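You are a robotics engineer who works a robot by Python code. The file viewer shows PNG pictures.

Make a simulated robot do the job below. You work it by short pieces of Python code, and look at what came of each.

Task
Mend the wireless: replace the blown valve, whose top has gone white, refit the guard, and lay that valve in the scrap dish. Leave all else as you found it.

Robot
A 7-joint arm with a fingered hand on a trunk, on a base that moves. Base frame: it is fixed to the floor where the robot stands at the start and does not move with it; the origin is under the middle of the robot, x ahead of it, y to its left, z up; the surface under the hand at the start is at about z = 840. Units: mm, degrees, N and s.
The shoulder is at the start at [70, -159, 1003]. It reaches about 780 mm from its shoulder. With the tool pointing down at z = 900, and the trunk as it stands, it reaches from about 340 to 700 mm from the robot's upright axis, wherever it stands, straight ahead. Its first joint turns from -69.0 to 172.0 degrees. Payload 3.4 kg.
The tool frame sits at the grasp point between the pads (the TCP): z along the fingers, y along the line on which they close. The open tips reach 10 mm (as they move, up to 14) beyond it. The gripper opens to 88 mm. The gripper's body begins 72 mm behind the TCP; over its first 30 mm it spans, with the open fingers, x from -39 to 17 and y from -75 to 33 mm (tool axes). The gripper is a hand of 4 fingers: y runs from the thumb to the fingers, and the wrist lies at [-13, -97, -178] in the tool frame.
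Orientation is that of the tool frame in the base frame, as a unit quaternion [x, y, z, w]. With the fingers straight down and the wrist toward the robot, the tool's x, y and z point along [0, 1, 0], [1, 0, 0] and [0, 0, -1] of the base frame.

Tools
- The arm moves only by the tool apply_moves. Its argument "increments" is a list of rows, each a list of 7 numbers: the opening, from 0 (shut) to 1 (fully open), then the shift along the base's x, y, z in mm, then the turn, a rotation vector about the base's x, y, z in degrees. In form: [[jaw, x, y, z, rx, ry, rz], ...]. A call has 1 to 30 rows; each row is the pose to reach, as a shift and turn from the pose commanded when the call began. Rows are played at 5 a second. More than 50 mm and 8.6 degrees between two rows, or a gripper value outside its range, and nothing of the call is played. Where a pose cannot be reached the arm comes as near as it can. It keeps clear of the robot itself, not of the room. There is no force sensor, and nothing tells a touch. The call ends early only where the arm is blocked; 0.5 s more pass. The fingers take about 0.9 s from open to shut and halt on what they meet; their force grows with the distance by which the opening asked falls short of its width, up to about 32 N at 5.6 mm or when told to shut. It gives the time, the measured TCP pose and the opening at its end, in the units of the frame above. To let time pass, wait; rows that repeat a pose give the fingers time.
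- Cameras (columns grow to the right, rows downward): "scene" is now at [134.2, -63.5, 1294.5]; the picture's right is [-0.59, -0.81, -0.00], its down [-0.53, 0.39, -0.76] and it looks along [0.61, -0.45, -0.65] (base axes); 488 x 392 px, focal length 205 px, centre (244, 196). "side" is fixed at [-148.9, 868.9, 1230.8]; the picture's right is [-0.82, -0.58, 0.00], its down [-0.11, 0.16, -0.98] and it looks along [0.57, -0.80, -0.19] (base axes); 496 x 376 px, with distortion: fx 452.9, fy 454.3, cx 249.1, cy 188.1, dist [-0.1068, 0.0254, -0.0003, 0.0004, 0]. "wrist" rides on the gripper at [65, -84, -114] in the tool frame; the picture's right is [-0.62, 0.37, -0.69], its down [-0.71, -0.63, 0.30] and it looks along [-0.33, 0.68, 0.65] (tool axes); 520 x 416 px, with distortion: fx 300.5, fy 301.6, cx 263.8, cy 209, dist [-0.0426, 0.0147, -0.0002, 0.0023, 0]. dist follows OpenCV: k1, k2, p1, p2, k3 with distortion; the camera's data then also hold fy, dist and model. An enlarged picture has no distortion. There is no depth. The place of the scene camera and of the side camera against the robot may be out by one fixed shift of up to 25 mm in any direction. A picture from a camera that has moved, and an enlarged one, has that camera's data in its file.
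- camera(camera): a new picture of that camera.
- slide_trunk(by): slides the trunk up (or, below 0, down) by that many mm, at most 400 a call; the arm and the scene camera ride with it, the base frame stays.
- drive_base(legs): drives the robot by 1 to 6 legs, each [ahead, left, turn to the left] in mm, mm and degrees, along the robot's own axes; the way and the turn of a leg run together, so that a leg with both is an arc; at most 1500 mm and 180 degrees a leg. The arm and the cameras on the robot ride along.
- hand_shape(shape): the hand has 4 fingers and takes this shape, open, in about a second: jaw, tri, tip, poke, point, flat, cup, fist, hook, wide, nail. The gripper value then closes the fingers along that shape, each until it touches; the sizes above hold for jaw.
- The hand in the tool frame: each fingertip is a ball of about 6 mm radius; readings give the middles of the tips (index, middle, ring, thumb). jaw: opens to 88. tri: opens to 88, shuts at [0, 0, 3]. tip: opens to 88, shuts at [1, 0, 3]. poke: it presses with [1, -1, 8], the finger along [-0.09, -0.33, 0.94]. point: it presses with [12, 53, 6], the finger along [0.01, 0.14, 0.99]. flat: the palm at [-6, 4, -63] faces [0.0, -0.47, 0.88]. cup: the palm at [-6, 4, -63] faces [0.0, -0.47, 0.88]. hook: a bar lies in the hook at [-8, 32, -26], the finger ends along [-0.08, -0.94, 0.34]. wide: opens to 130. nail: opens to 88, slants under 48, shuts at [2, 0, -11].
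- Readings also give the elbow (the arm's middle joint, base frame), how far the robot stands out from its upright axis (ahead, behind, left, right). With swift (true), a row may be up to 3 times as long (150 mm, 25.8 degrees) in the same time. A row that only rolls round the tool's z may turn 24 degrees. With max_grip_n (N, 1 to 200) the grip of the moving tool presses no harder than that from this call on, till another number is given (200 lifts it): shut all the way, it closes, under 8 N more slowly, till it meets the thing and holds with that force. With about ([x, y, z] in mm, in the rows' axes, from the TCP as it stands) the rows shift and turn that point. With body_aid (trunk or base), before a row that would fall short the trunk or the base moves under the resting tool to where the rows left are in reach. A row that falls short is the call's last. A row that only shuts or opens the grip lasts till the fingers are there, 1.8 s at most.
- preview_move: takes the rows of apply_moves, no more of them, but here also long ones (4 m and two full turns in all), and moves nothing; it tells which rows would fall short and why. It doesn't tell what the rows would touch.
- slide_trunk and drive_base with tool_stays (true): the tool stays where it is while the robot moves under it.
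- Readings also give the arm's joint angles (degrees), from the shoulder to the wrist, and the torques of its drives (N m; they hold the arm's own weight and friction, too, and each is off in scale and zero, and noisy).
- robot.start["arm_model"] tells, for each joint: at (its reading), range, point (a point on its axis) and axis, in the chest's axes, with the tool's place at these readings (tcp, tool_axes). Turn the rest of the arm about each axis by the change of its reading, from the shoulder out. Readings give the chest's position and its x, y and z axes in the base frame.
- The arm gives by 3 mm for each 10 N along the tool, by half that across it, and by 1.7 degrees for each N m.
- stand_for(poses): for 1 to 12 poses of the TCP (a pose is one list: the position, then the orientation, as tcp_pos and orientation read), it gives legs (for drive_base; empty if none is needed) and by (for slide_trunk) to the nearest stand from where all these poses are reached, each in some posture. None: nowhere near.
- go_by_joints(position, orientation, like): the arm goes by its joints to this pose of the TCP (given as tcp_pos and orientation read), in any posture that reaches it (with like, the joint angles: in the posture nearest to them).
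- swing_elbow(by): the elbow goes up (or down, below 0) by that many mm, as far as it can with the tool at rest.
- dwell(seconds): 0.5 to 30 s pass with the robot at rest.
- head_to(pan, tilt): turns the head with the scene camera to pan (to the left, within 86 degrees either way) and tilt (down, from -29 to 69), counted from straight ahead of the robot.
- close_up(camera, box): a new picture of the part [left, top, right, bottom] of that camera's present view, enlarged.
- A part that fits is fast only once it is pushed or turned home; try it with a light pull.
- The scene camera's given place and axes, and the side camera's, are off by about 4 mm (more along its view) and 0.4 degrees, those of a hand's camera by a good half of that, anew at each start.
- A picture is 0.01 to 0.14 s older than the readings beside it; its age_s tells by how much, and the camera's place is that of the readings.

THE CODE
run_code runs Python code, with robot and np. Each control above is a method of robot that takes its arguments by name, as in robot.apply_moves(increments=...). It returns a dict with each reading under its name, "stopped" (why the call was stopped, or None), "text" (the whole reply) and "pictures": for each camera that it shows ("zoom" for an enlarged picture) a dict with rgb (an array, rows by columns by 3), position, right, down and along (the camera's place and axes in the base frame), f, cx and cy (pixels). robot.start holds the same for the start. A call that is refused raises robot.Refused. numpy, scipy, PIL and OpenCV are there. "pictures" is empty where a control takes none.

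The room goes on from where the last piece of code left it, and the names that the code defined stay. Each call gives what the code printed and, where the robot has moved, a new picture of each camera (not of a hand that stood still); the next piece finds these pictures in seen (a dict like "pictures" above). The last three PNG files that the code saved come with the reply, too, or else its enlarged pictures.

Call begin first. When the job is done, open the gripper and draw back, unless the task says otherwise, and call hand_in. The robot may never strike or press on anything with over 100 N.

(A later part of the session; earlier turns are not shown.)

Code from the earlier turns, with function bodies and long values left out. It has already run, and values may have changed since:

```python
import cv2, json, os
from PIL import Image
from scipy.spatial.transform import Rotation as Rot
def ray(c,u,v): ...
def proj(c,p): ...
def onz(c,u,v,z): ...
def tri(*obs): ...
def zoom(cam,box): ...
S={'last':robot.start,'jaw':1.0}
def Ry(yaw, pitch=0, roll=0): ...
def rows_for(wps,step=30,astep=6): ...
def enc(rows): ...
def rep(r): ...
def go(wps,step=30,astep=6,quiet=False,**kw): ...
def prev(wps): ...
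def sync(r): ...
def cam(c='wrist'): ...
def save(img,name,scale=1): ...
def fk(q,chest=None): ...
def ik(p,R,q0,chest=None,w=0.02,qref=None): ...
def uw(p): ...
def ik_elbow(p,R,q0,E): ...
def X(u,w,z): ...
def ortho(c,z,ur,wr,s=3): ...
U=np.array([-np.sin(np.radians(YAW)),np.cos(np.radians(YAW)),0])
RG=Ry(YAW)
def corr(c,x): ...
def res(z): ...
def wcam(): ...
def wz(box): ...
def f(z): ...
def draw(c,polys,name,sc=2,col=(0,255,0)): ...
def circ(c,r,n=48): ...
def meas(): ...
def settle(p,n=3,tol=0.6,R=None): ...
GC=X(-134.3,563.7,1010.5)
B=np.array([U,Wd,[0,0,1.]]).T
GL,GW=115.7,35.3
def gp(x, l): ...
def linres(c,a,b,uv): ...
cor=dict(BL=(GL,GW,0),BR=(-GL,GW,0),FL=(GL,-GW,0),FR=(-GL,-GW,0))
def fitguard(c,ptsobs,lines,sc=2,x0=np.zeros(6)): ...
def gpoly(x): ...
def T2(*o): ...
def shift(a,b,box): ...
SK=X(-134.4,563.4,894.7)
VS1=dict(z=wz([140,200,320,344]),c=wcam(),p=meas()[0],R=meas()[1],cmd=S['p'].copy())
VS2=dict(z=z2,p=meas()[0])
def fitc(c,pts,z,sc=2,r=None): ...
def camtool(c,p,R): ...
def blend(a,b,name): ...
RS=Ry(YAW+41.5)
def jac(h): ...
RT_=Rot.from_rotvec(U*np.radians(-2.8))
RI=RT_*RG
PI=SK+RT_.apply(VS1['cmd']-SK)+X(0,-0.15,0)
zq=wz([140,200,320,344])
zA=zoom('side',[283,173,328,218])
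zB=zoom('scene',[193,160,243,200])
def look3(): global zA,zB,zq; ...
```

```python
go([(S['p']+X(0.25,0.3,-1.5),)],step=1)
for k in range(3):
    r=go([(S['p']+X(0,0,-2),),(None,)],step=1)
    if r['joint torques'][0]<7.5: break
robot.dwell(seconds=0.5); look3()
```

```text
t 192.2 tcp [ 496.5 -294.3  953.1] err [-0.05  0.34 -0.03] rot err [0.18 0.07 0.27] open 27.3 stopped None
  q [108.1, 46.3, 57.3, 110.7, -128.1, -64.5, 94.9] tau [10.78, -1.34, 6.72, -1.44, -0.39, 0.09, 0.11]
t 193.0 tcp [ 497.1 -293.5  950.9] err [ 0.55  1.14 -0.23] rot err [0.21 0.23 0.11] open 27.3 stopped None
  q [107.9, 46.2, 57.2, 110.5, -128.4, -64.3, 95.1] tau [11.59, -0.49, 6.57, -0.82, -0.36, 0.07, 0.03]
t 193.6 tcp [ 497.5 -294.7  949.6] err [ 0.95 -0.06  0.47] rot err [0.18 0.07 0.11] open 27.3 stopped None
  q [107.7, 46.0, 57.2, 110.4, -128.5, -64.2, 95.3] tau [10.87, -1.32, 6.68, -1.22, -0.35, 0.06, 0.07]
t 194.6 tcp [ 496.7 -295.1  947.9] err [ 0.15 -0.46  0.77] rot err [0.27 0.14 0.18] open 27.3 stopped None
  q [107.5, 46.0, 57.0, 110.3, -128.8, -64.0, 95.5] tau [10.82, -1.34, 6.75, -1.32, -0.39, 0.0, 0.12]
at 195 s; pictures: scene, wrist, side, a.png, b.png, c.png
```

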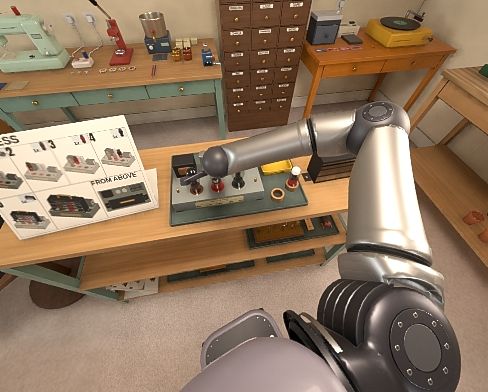

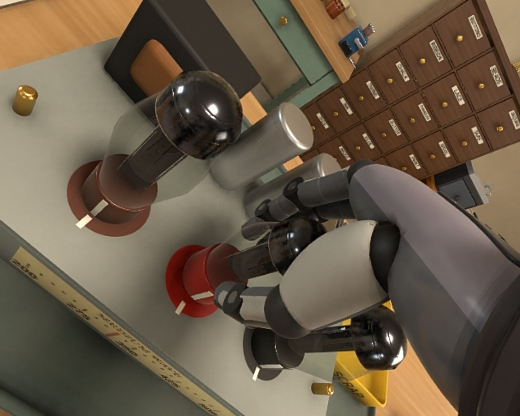

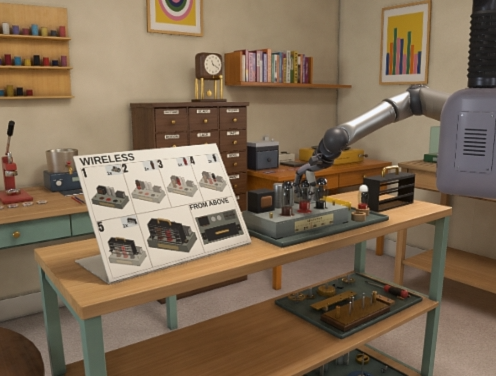

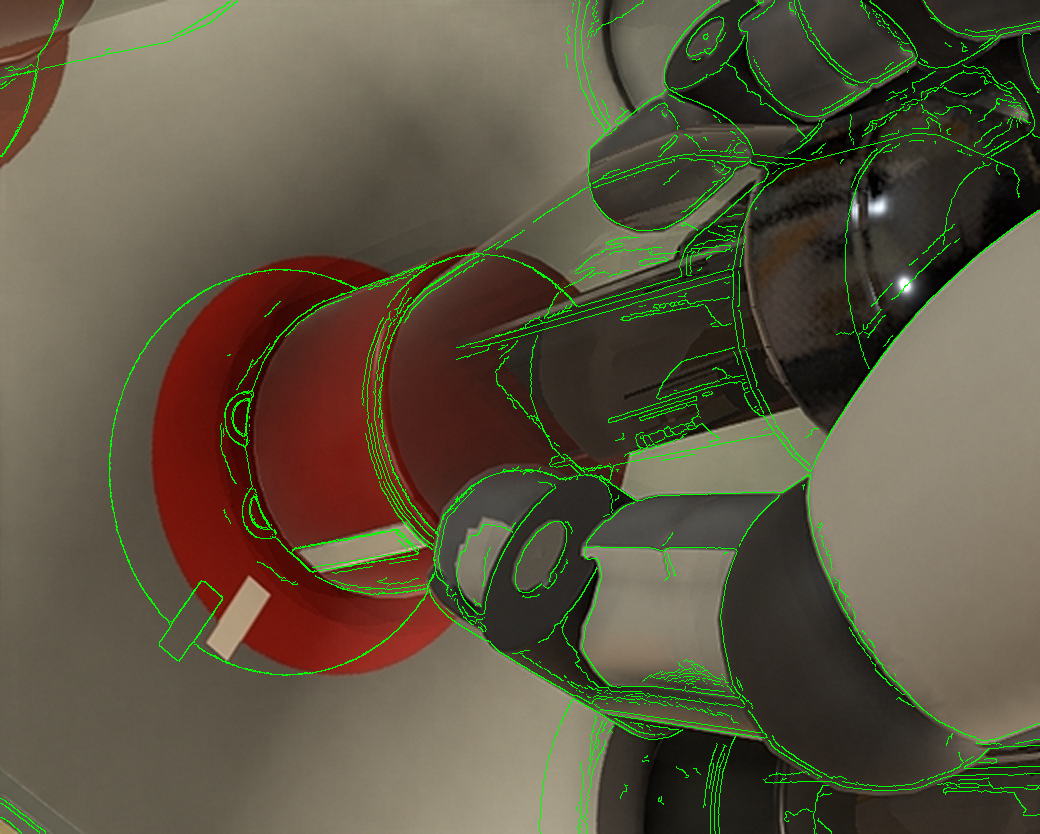

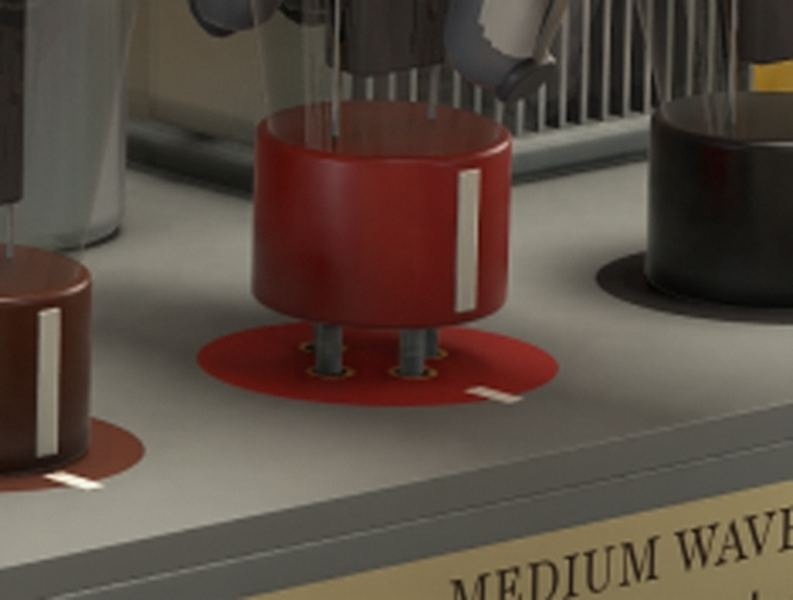

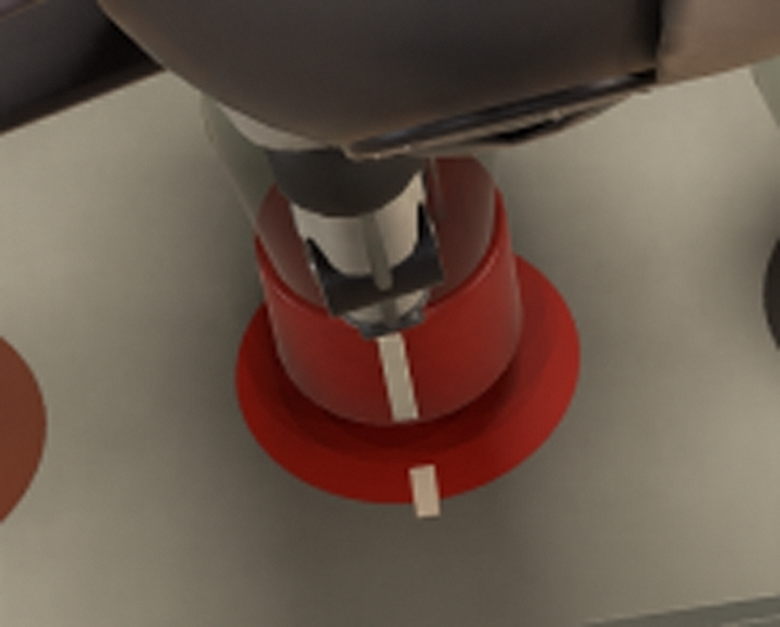

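```python
for k in range(7):
    r=go([(S['p']+X(0,0,-1.8),),(None,)],step=1)
    if r['joint torques'][0]<5.5: break
robot.dwell(seconds=0.5); look3(); blend(VS1['z'],zq,'a.png')
```

```text
t 195.8 tcp [ 498.  -295.3  944.6] err [ 1.45 -0.66 -0.73] rot err [0.27 0.14 0.18] open 27.8 stopped None
  q [107.3, 46.0, 56.9, 110.2, -129.1, -63.9, 95.7] tau [10.31, -1.3, 6.29, -1.28, -0.24, 0.1, 0.11]
t 197.0 tcp [ 497.6 -296.   943.8] err [ 1.05 -1.36  0.27] rot err [0.27 0.14 0.18] open 27.9 stopped None
  q [107.2, 46.0, 56.7, 110.2, -129.3, -63.7, 95.8] tau [9.73, -1.39, 5.9, -1.05, -0.09, -0.06, 0.1]
t 197.7 tcp [ 498.1 -295.7  943.6] err [ 1.55 -1.06  1.87] rot err [0.27 0.14 0.18] open 27.2 stopped None
  q [107.1, 45.8, 56.7, 110.0, -129.3, -63.6, 95.7] tau [9.58, -0.66, 5.49, -1.34, -0.12, 0.16, 0.01]
t 198.7 tcp [ 496.3 -294.   942. ] err [-0.25  0.64  2.07] rot err [ 0.16 -0.09  0.18] open 27.4 stopped None
  q [106.9, 45.8, 56.6, 110.1, -129.7, -63.6, 96.1] tau [8.97, -0.48, 4.45, -0.45, 0.12, 0.0, 0.06]
t 199.5 tcp [ 496.5 -294.6  940.8] err [-0.05  0.04  2.67] rot err [ 0.13 -0.25  0.27] open 27.5 stopped None
  q [106.9, 45.8, 56.5, 110.2, -130.0, -63.5, 96.3] tau [7.35, -0.44, 3.82, -0.29, 0.28, 0.15, 0.04]
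t 200.1 tcp [ 496.7 -294.1  940.3] err [0.15 0.54 3.97] rot err [0.34 0.04 0.18] open 27.6 stopped None
  q [106.7, 45.7, 56.5, 110.0, -130.1, -63.4, 96.4] tau [6.5, -1.41, 3.17, -0.21, 0.41, -0.02, 0.05]
t 201.3 tcp [ 496.6 -292.8  939.7] err [0.05 1.84 5.17] rot err [ 0.29 -0.28  0.18] open 28.2 stopped None
  q [106.6, 45.6, 56.4, 109.9, -130.2, -63.3, 96.6] tau [6.83, -0.52, 2.6, -0.16, 0.56, -0.02, 0.04]
at 202 s; pictures: scene, wrist, side, b.png, c.png, a.png
```

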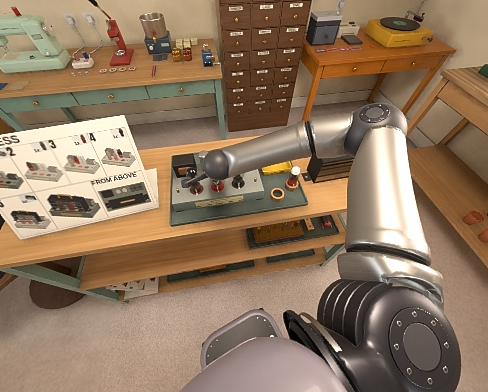

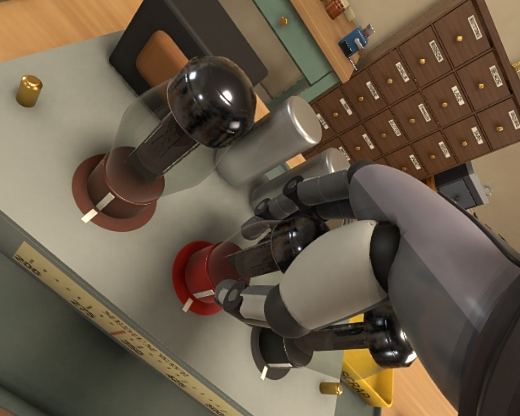

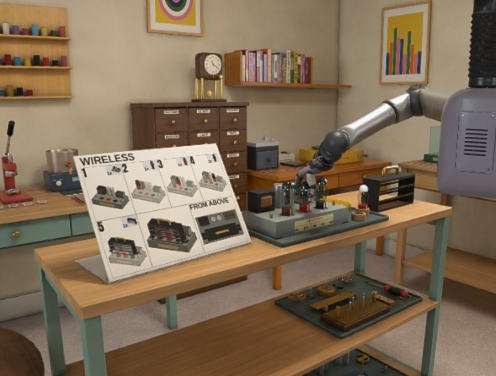

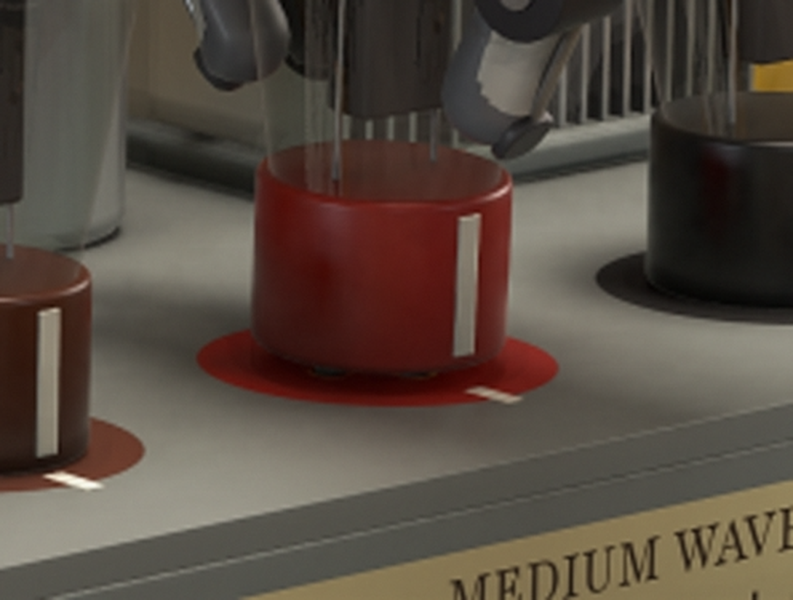

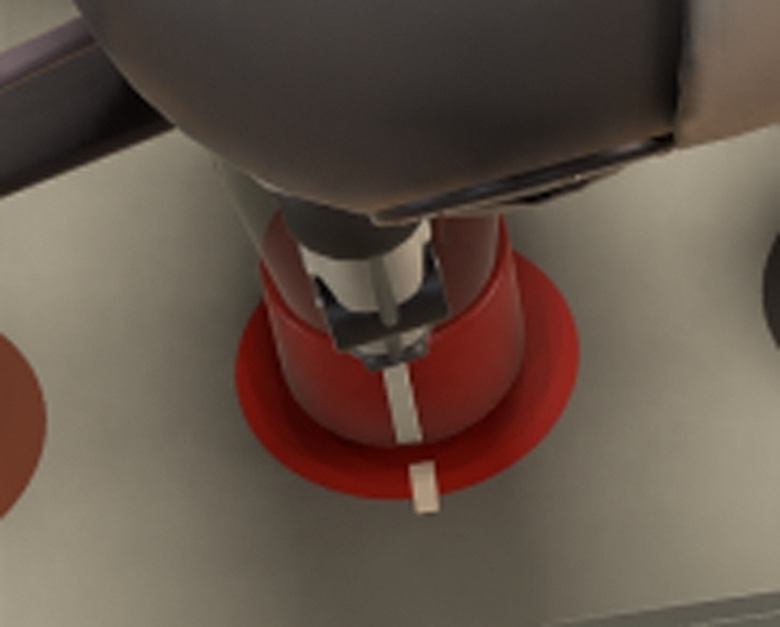

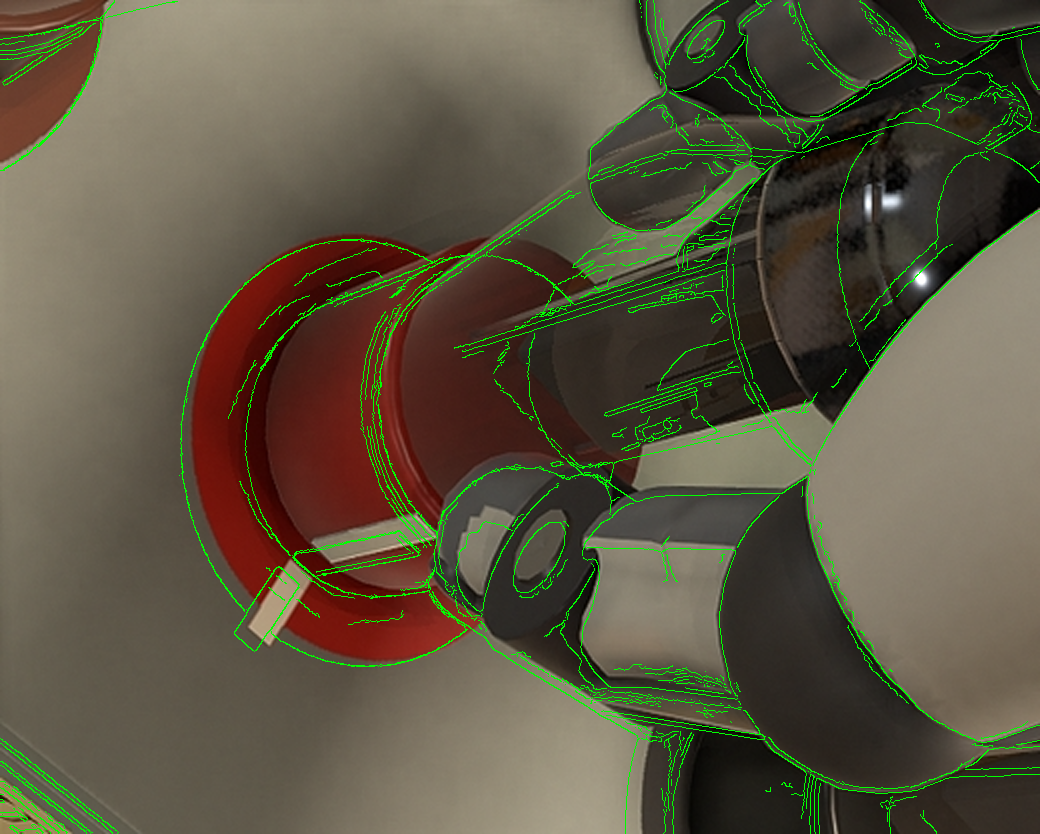

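```python
r=go([(None,),(None,)],max_grip_n=19); print(r['fingertips'])
for k in range(3):
    r=go([(S['p']+X(0,0,-1.5),),(None,)],step=1); print(r['fingertips'])
    if r['joint torques'][0]<2.5: break
robot.dwell(seconds=0.5); look3(); blend(VS1['z'],zq,'a.png')
```

```text
t 202.4 tcp [ 496.3 -293.   939.5] err [-0.25  1.64  4.97] rot err [ 0.29 -0.28  0.18] open 26.8 stopped None
  q [106.6, 45.7, 56.4, 110.0, -130.3, -63.3, 96.7] tau [6.45, -0.61, 3.09, -0.41, 0.58, 0.07, 0.0]
[[7.3, 17.5, 1.9], [-8.2, 19.3, 3.7], [-20.7, -3.1, -55.0], [1.0, -18.7, 2.2]]
t 203.1 tcp [ 496.6 -293.4  938.6] err [0.05 1.24 5.57] rot err [ 0.29 -0.28  0.18] open 26.5 stopped None
  q [106.5, 45.5, 56.4, 109.8, -130.3, -63.2, 96.7] tau [5.91, -1.06, 2.5, -0.47, 0.69, 0.05, -0.02]
[[7.3, 17.5, 1.9], [-7.0, 18.8, 2.8], [-20.7, -3.1, -55.0], [1.0, -18.7, 2.2]]
t 203.8 tcp [ 496.7 -293.4  938.6] err [0.15 1.24 7.07] rot err [ 0.29 -0.28  0.18] open 26.5 stopped None
  q [106.5, 45.5, 56.4, 109.7, -130.4, -63.2, 96.6] tau [5.63, -0.3, 2.33, -0.61, 0.68, 0.06, -0.02]
[[7.3, 17.5, 1.9], [-7.0, 18.8, 2.8], [-20.7, -3.1, -55.0], [1.0, -18.7, 2.2]]
t 204.6 tcp [ 497.2 -294.7  937.5] err [ 0.65 -0.06  7.47] rot err [ 0.29 -0.28  0.18] open 26.4 stopped None
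  q [106.2, 45.4, 56.2, 109.6, -130.7, -63.0, 96.9] tau [5.46, -0.57, 2.44, 0.12, 0.63, 0.14, 0.05]
[[7.3, 17.5, 1.9], [-7.0, 18.8, 2.8], [-20.7, -3.1, -55.0], [1.0, -18.7, 2.2]]
at 205 s; pictures: scene, wrist, side, b.png, c.png, a.png
```

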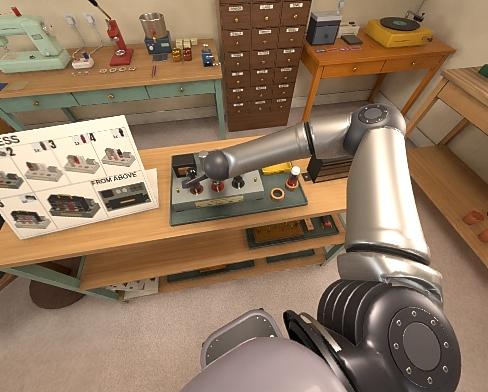

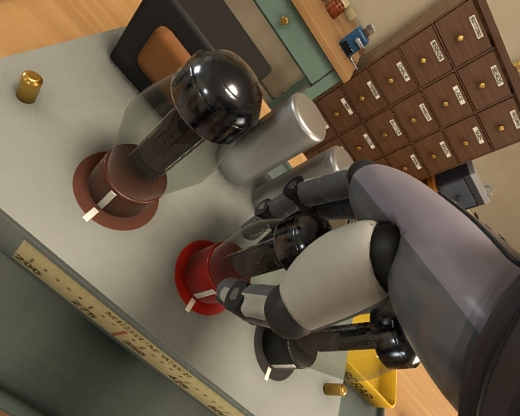

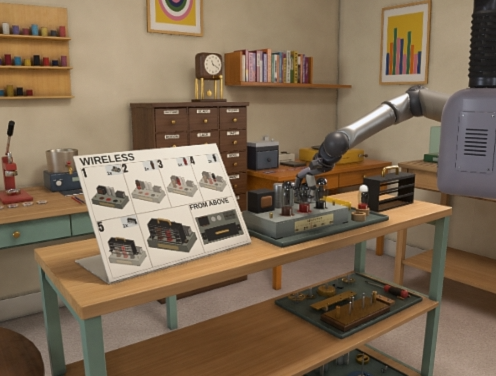

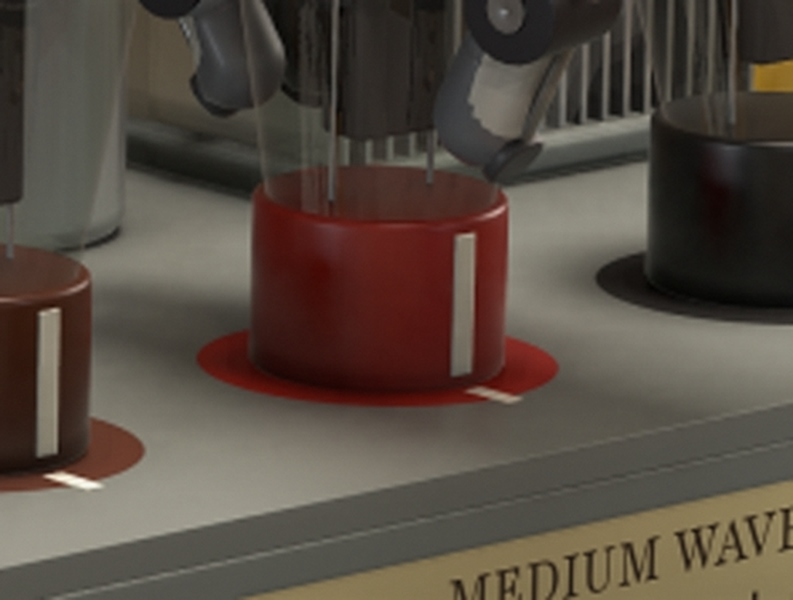

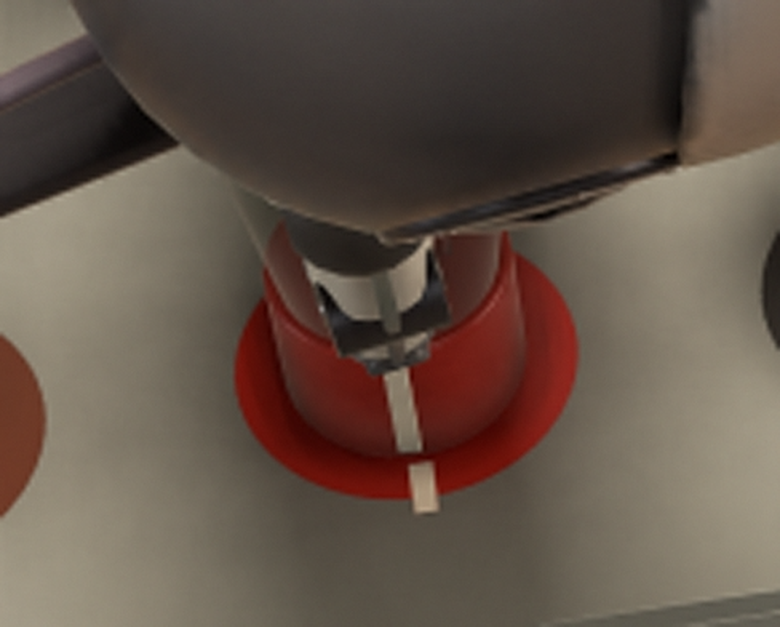

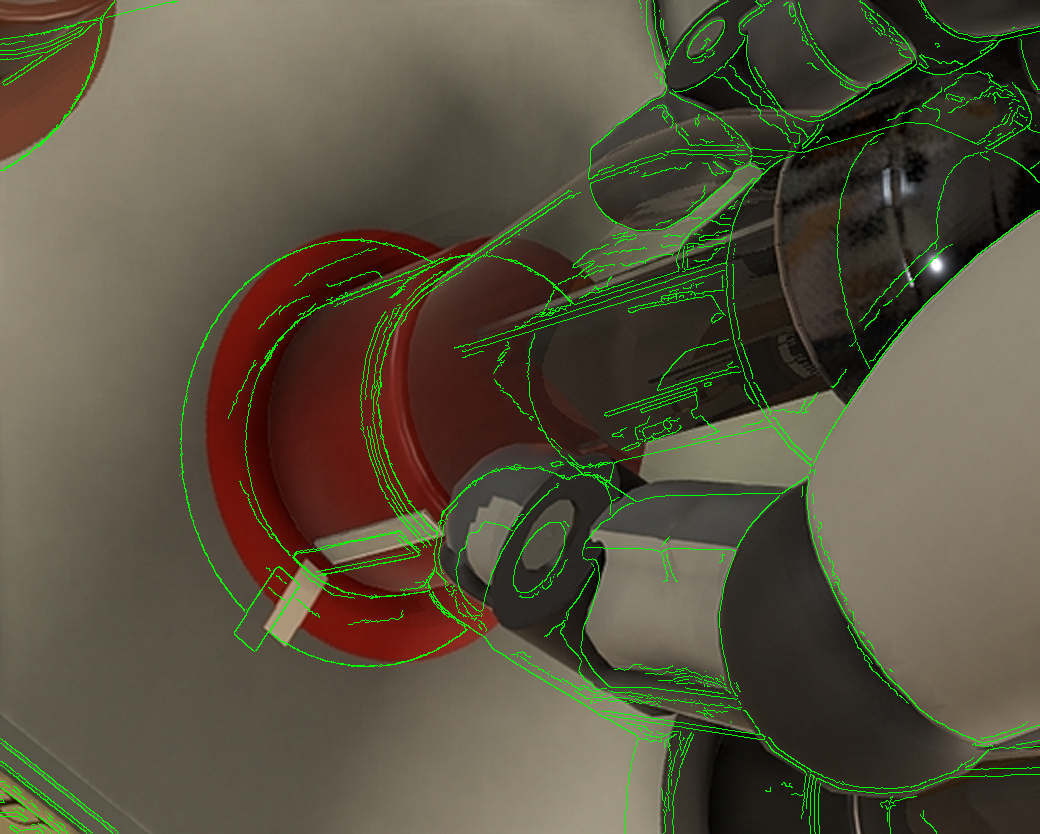

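```python
r=go([(S['p']+X(0,0,8.5),),(None,)],step=1.5)
r=go([(S['p']+X(0,0,2),),(None,)],step=1)
r=go([(S['p']+X(0,0,1.5),),(None,)],step=1)
robot.dwell(seconds=0.5)
zA=zoom('side',[283,178,323,218])
print(sorted(os.listdir('pics'))[:3], [f for f in os.listdir('pics') if f.startswith('197')])
old=dict(rgb=np.array(Image.open('pics/197_zoom.png').convert('RGB')))
blend(old,zA,'a.png')
```

```text
t 206.9 tcp [ 497.9 -294.4  938.1] err [ 1.35  0.24 -0.43] rot err [0.28 0.14 0.02] open 25.0 stopped None
  q [106.8, 45.4, 56.2, 109.8, -129.7, -63.3, 96.5] tau [11.42, -1.41, 6.93, -1.06, -0.43, 0.13, 0.07]
t 207.8 tcp [ 497.9 -294.4  938.2] err [ 1.35  0.24 -2.33] rot err [0.27 0.14 0.27] open 25.4 stopped None
  q [106.8, 45.5, 56.2, 109.9, -129.8, -63.2, 96.4] tau [12.25, -0.03, 7.33, -1.65, -0.69, -0.1, 0.05]
t 208.6 tcp [ 498.1 -294.9  938.6] err [ 1.55 -0.26 -3.43] rot err [0.23 0.39 0.18] open 24.1 stopped None
  q [107.0, 45.6, 56.2, 109.9, -129.5, -63.2, 96.2] tau [15.61, -0.77, 9.53, -2.62, -1.2, -0.3, 0.09]
['000_scene.json', '000_scene.png', '000_side.json'] ['197_zoom.json', '197_zoom.png']
at 209 s; pictures: scene, wrist, side, a.png
```

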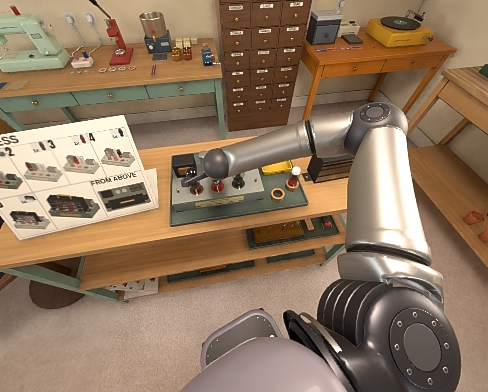

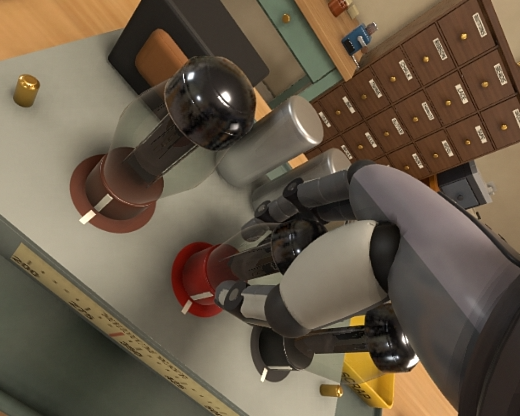

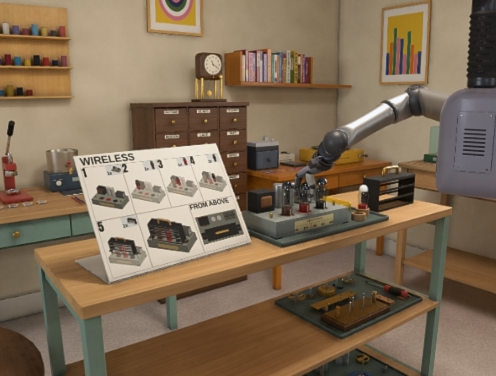

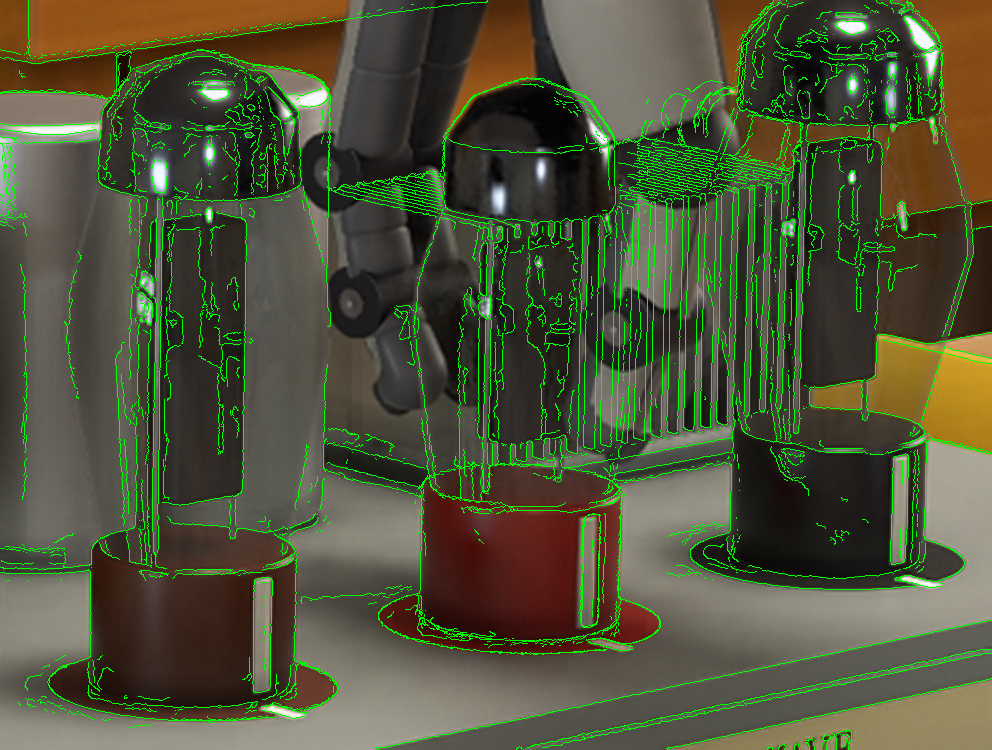

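```python
r=go([(S['p']+X(0,0,-8),),(None,)],step=1.5)
r=go([(S['p']+X(0,0,3.5),),(None,)],step=1.5)
go([(None,None,0.42),(None,),(None,None,0.64),(None,)])
go([(S['p']+X(0,0,110),)],step=12)
robot.dwell(seconds=0.5)
zA=zoom('side',[283,178,323,218]); blend(old,zA,'a.png')
```

```text
t 210.5 tcp [ 499.4 -295.6  937.3] err [ 2.85 -0.96  3.27] rot err [ 0.39 -0.21  0.12] open 24.5 stopped None
  q [106.6, 45.3, 56.0, 109.5, -130.1, -62.8, 96.7] tau [8.71, -1.03, 4.93, -1.44, -0.16, -0.09, 0.07]
t 211.8 tcp [ 499.  -296.1  937.8] err [ 2.45 -1.46  0.27] rot err [0.12 0.16 0.02] open 26.0 stopped None
  q [106.9, 45.5, 55.9, 109.8, -129.8, -63.0, 96.6] tau [11.2, -0.33, 6.18, -1.35, -0.48, -0.23, 0.04]
t 213.8 tcp [ 497.2 -293.9  938. ] err [0.65 0.74 0.47] rot err [0.18 0.07 0.18] open 54.7 stopped None
  q [106.9, 45.5, 55.9, 109.8, -129.9, -63.0, 96.6] tau [11.07, -0.87, 6.48, -1.08, -0.31, 0.03, 0.06]
t 216.3 tcp [ 497.6 -292.7 1046.2] err [ 1.05  1.94 -1.33] rot err [0.18 0.07 0.18] open 54.7 stopped None
  q [118.4, 48.1, 62.6, 111.2, -114.8, -70.7, 85.0] tau [11.05, -2.01, 6.79, -2.03, -0.27, 0.06, 0.06]
at 217 s; pictures: scene, wrist, side, a.png
```

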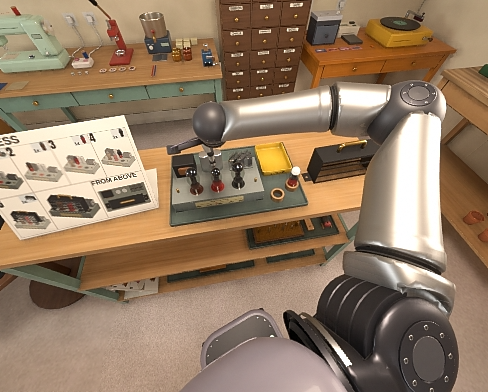

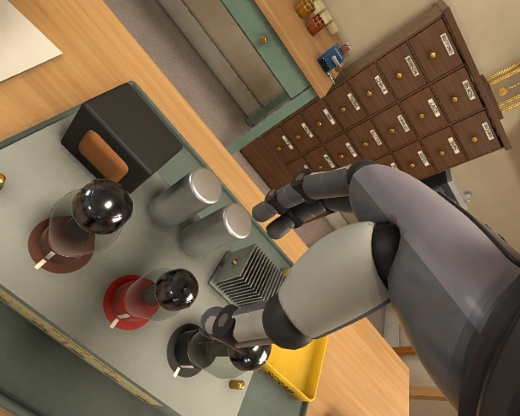

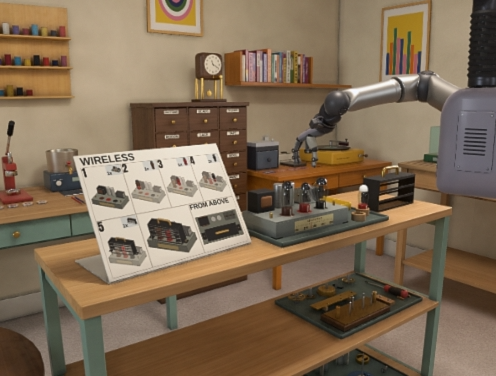

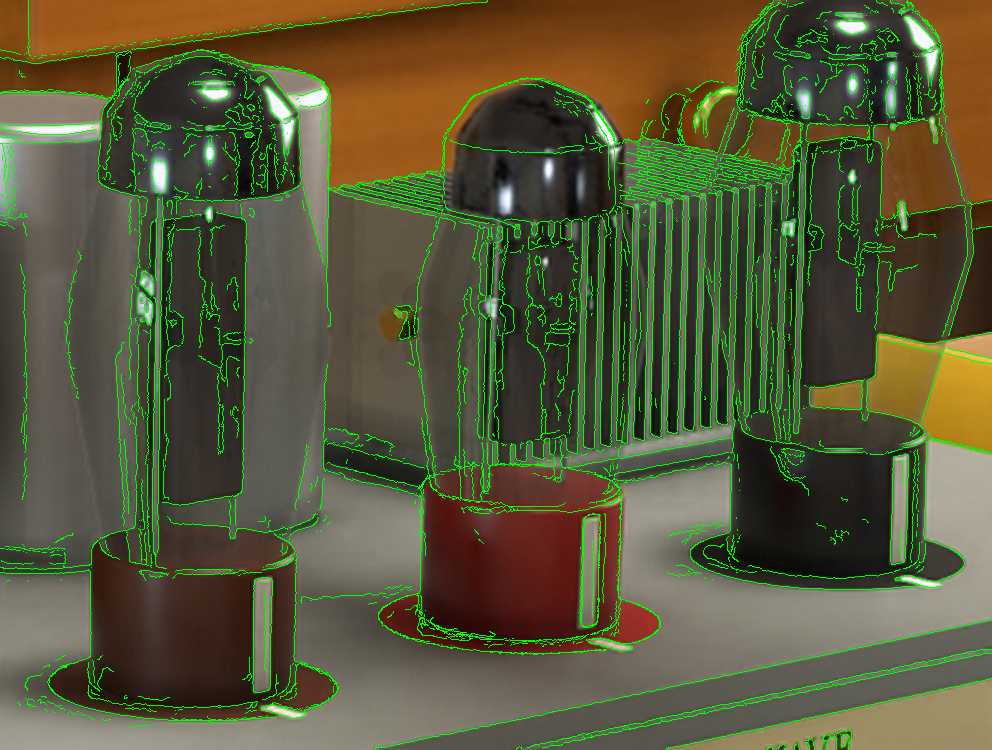

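```python
go([(X(-140,560,1075),RG,0.55)],step=20)
go([(X(-606,585,1075),RG)],step=30)
go([(X(-606,585,1000),RG)],step=15)
go([(X(-606,585,965),RG)],step=7); robot.dwell(seconds=0.5)
c=wcam(); save(c['rgb'],'a.png',2)
z1=zoom('side',[350,150,430,220]); save(z1['rgb'],'b.png')
```

```text
t 217.6 tcp [ 495.5 -299.  1074.6] err [ 1.42 -0.53 -0.4 ] rot err [0.02 0.16 0.11] open 47.9 stopped None
  q [121.7, 48.4, 64.1, 108.6, -107.4, -72.8, 79.0] tau [11.07, -1.65, 6.79, -2.27, -0.23, 0.09, 0.03]
t 221.3 tcp [ 383.8 -753.5 1077.1] err [ 2.85 -2.28  2.1 ] rot err [ 0.   -0.    0.11] open 47.9 stopped None
  q [135.3, 92.8, 61.7, 68.5, -93.1, -68.4, -8.6] tau [4.85, -9.21, 6.25, 0.29, 0.07, 0.57, 0.03]
t 222.8 tcp [ 381.1 -752.3 1002.2] err [ 0.15 -1.08  2.2 ] rot err [0.02 0.16 0.11] open 47.9 stopped None
  q [130.2, 96.2, 54.3, 71.4, -90.4, -56.2, -8.3] tau [4.42, -7.52, 6.63, 0.37, 0.18, 0.57, 0.09]
t 224.2 tcp [ 380.3 -750.9  964.9] err [-0.65  0.32 -0.1 ] rot err [-0.09 -0.07  0.27] open 47.9 stopped None
  q [127.6, 96.1, 49.5, 71.1, -87.3, -49.1, -9.0] tau [3.45, -6.32, 5.62, 0.13, 0.11, 0.17, 0.1]
at 225 s; pictures: scene, wrist, side, a.png, b.png
```

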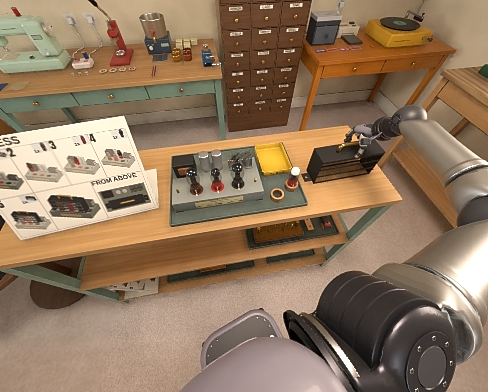

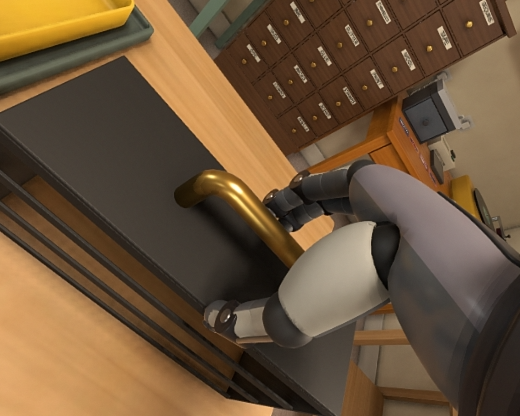

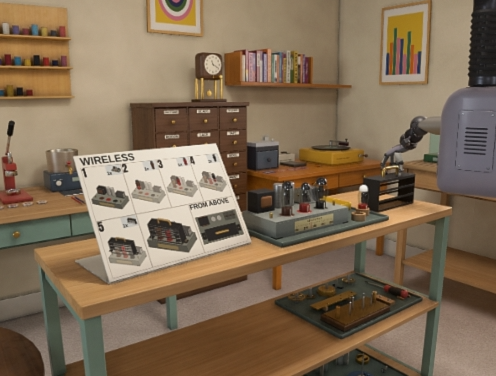

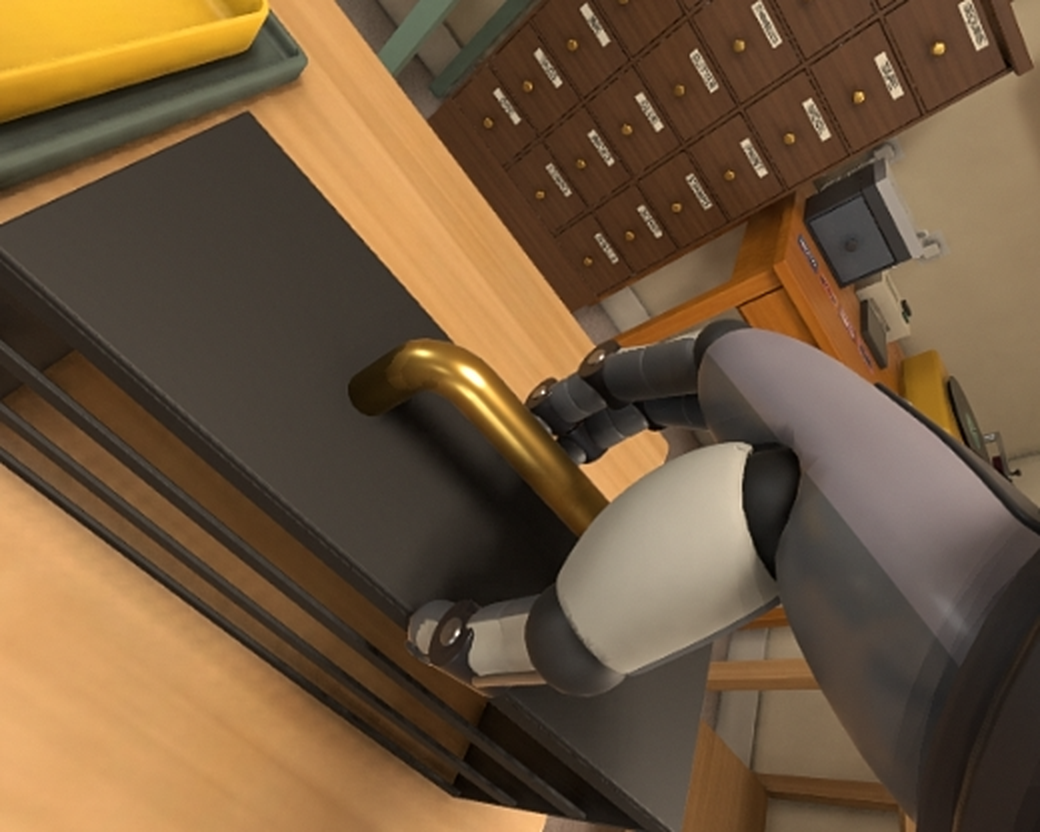

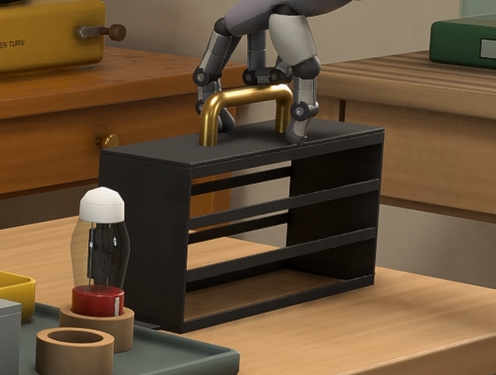

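```python
go([(X(-605,586,967),RG)],step=2)
for j in (0.35,0.25,0.15,0.05,0.0):
    r=go([(None,None,j),(None,)],quiet=True,max_grip_n=25); print(j,r['opening'],r['fingertips'],r['tcp_pos'],r['joint torques'])
robot.dwell(seconds=0.5)
c=wcam(); save(c['rgb'],'a.png',2)
z1=zoom('side',[350,150,430,220]); save(z1['rgb'],'b.png')
```

```text
t 225.5 tcp [ 383.  -749.5  967.9] err [0.8  1.06 0.9 ] rot err [-0.07  0.09  0.11] open 48.7 stopped None
  q [127.7, 95.5, 49.4, 70.7, -87.0, -49.3, -8.9] tau [5.43, -7.93, 6.92, -0.41, 0.16, 0.41, 0.08]
0.35 30.9 [[7.3, 22.5, 3.6], [-7.3, 20.7, 3.5], [-20.8, -6.4, -45.5], [-0.7, -22.5, 2.0]] [383.2, -749.5, 968.1] [4.93, -7.4, 6.8, -0.24, 0.15, 0.48, 0.06]
0.25 20.9 [[6.3, 17.2, 3.2], [-6.5, 16.9, 3.0], [-21.1, -6.0, -46.0], [0.0, -16.7, 1.4]] [383.2, -749.5, 968.1] [4.97, -7.45, 6.79, -0.24, 0.17, 0.47, 0.06]
0.15 12.3 [[7.6, 11.8, 3.2], [-7.9, 12.6, 3.4], [-21.1, -6.0, -46.0], [0.0, -12.1, 1.5]] [383.2, -749.5, 968.1] [4.98, -7.47, 6.75, -0.2, 0.15, 0.47, 0.06]
0.05 3.7 [[7.3, 8.3, 2.7], [-6.8, 7.9, 3.2], [-21.1, -6.0, -46.0], [-0.9, -7.6, 2.8]] [383.2, -749.5, 968.1] [4.93, -7.91, 6.76, -0.25, 0.15, 0.48, 0.06]
0.0 0.0 [[7.8, 2.6, 3.1], [-8.0, -4.4, -1.8], [-21.3, -3.8, -54.5], [0.9, 3.3, -1.2]] [383.5, -752.0, 966.4] [6.44, -8.05, 8.29, -0.21, 0.15, 0.7, 0.1]
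at 233 s; pictures: scene, wrist, side, a.png, b.png
```

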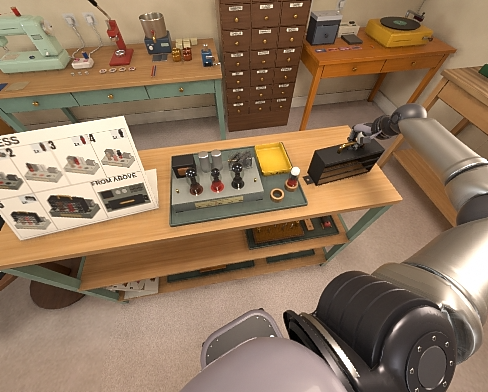

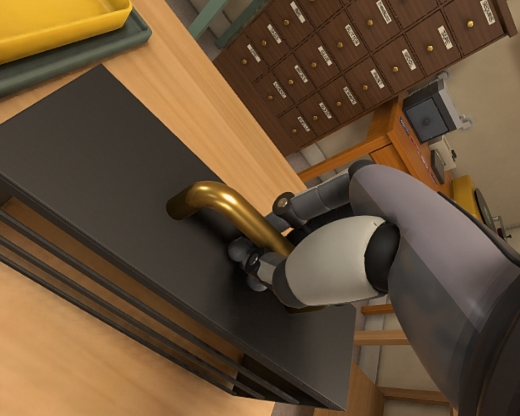

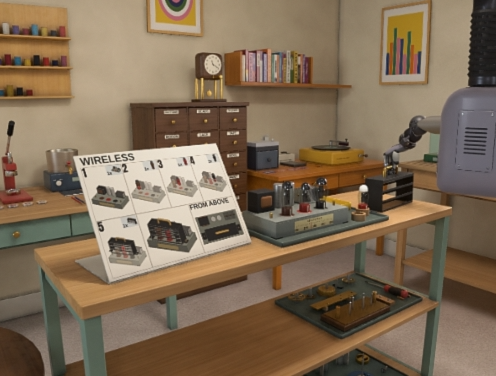

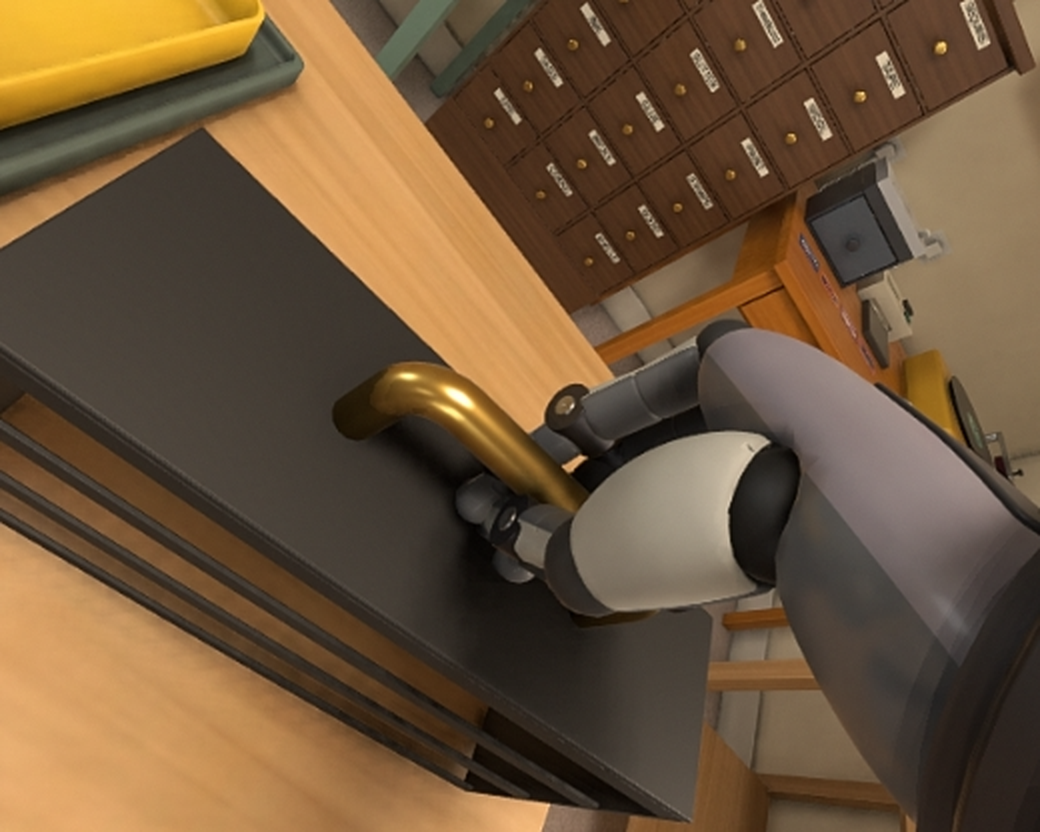

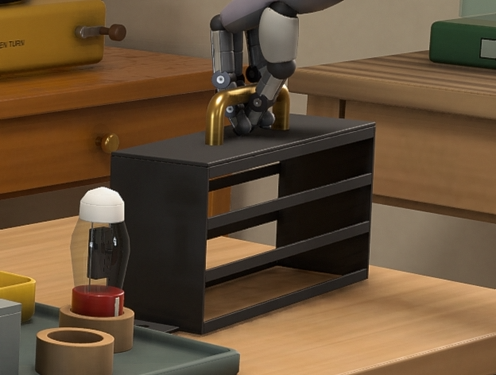

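```python
r=go([(S['p']+X(0,0,15),)],step=4); print(r['fingertips'])
r=go([(S['p']+X(0,0,45),)],step=10); print(r['fingertips'])
robot.dwell(seconds=1.0)
c=wcam(); save(c['rgb'],'a.png',2)
z1=zoom('side',[345,130,435,220]); save(z1['rgb'],'b.png')
```

```text
t 234.7 tcp [ 381.1 -750.8  981.5] err [-1.1  -0.24 -0.5 ] rot err [-0.07  0.09  0.11] open 0.0 stopped None
  q [128.9, 96.5, 52.2, 71.9, -89.5, -52.8, -8.1] tau [6.4, -8.95, 8.29, -0.16, 0.31, 0.7, 0.05]
[[6.7, 1.9, 1.9], [-7.7, -5.2, -1.0], [-20.8, -3.0, -55.3], [0.7, 3.5, -1.2]]
t 237.0 tcp [ 383.7 -750.1 1026.8] err [ 1.5   0.46 -0.2 ] rot err [-0.07  0.09  0.11] open 0.0 stopped None
  q [131.7, 95.4, 57.3, 71.4, -91.9, -60.5, -7.6] tau [5.67, -9.36, 7.86, 0.22, 0.26, 0.88, 0.08]
[[6.7, 1.9, 1.9], [-7.7, -5.2, -1.0], [-20.8, -3.0, -55.3], [0.6, 1.3, 0.1]]
at 238 s; pictures: scene, wrist, side, a.png, b.png
```

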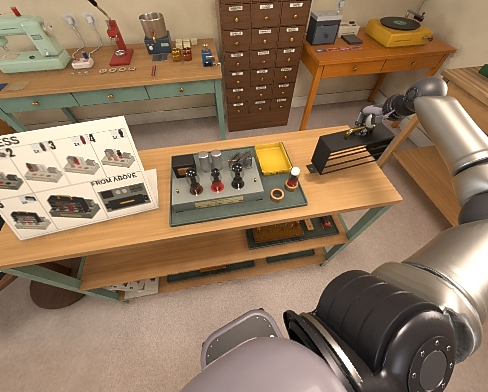

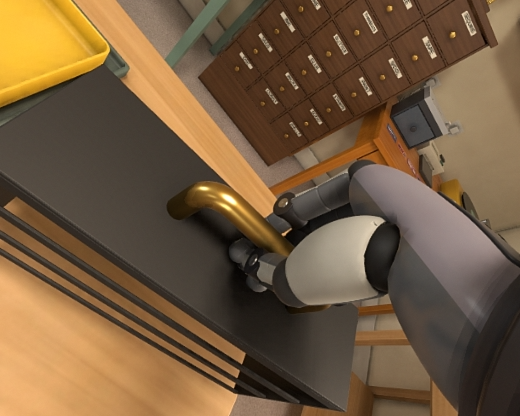

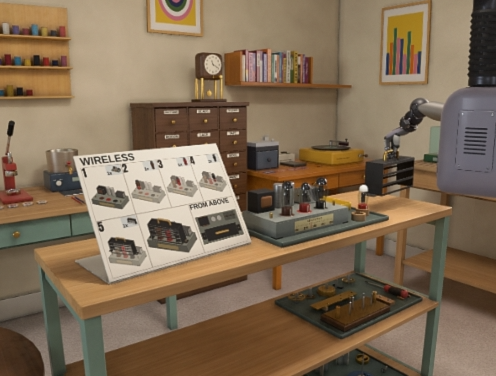

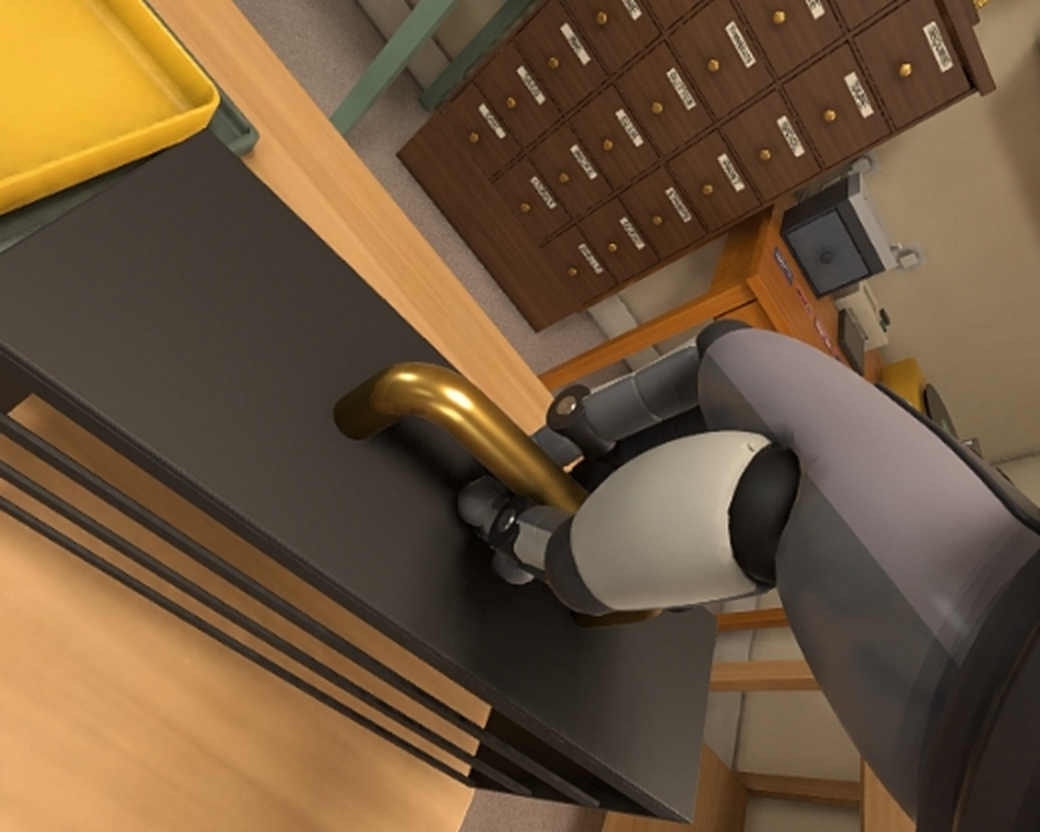

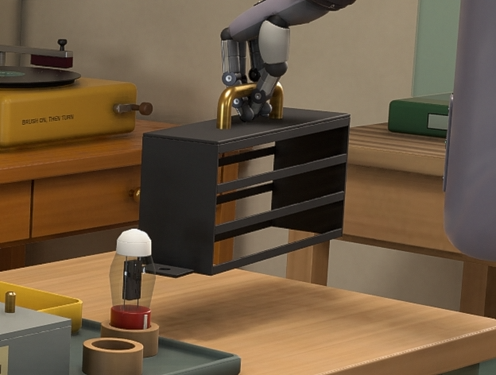

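```python
cor['FRb']=(-GL,-GW,-115.5); cor['FLb']=(GL,-GW,-115.5)
x=fitguard(c,dict(BL=(208,128),BR=(717,614),FR=(693,823),FRb=(468,787)),[('BL','FL',(0,254)),('FL','FR',(0,338)),('FLb','FRb',(0,505))],x0=np.array([-470,25,0,0,0,0.]))
draw(c,gpoly(x),'a.png')
Rg=Rot.from_rotvec(np.radians(B@x[3:6])); tg=GC+B@x[:3]
# hand pose from the picture's own camera place (tool offset fixed)
def tool_from_cam(c):
    A=Rot.from_matrix(np.array([c['right'],c['down'],c['along']]).T)
    R=A*Rot.from_rotvec(np.radians([-45.23,43.4,128.41])).inv()
    return c['position']-R.apply([67.0,-84.7,-113.6]),R
ph,Rh=tool_from_cam(c); print(ph,meas()[0],S['p'])
RH=Rg.inv()*S['R']; PH=GC+Rg.inv().apply(S['p']-tg)
print('hand when seated',uw(PH),np.degrees((RH*RG.inv()).as_rotvec())@B)
prev([(X(-605,586,1165),RG),(PH+[0,0,135],RH),(PH,RH)])
```

```text
fit [-469.17   30.17    3.56    0.07   -0.99    6.02] res [-0.58  0.04  0.17  2.39  0.25 -1.15  0.19 -0.69 -0.06  0.59 -0.5 ]
[ 384.71 -750.04 1026.69] [ 383.7 -750.1 1026.8] [ 382.2  -750.56 1027.  ]
hand when seated [-135.22  555.69 1023.41] [-0.07  0.99 -6.02]
every row is in reach
fingertips at the last pose, as now bent (base frame): [[496.0, -287.0, 1022.0], [484.0, -298.0, 1025.0], [480.0, -312.0, 1078.0], [494.0, -294.0, 1023.0]]
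at 238 s; pictures: scene, wrist, side, a.png
```

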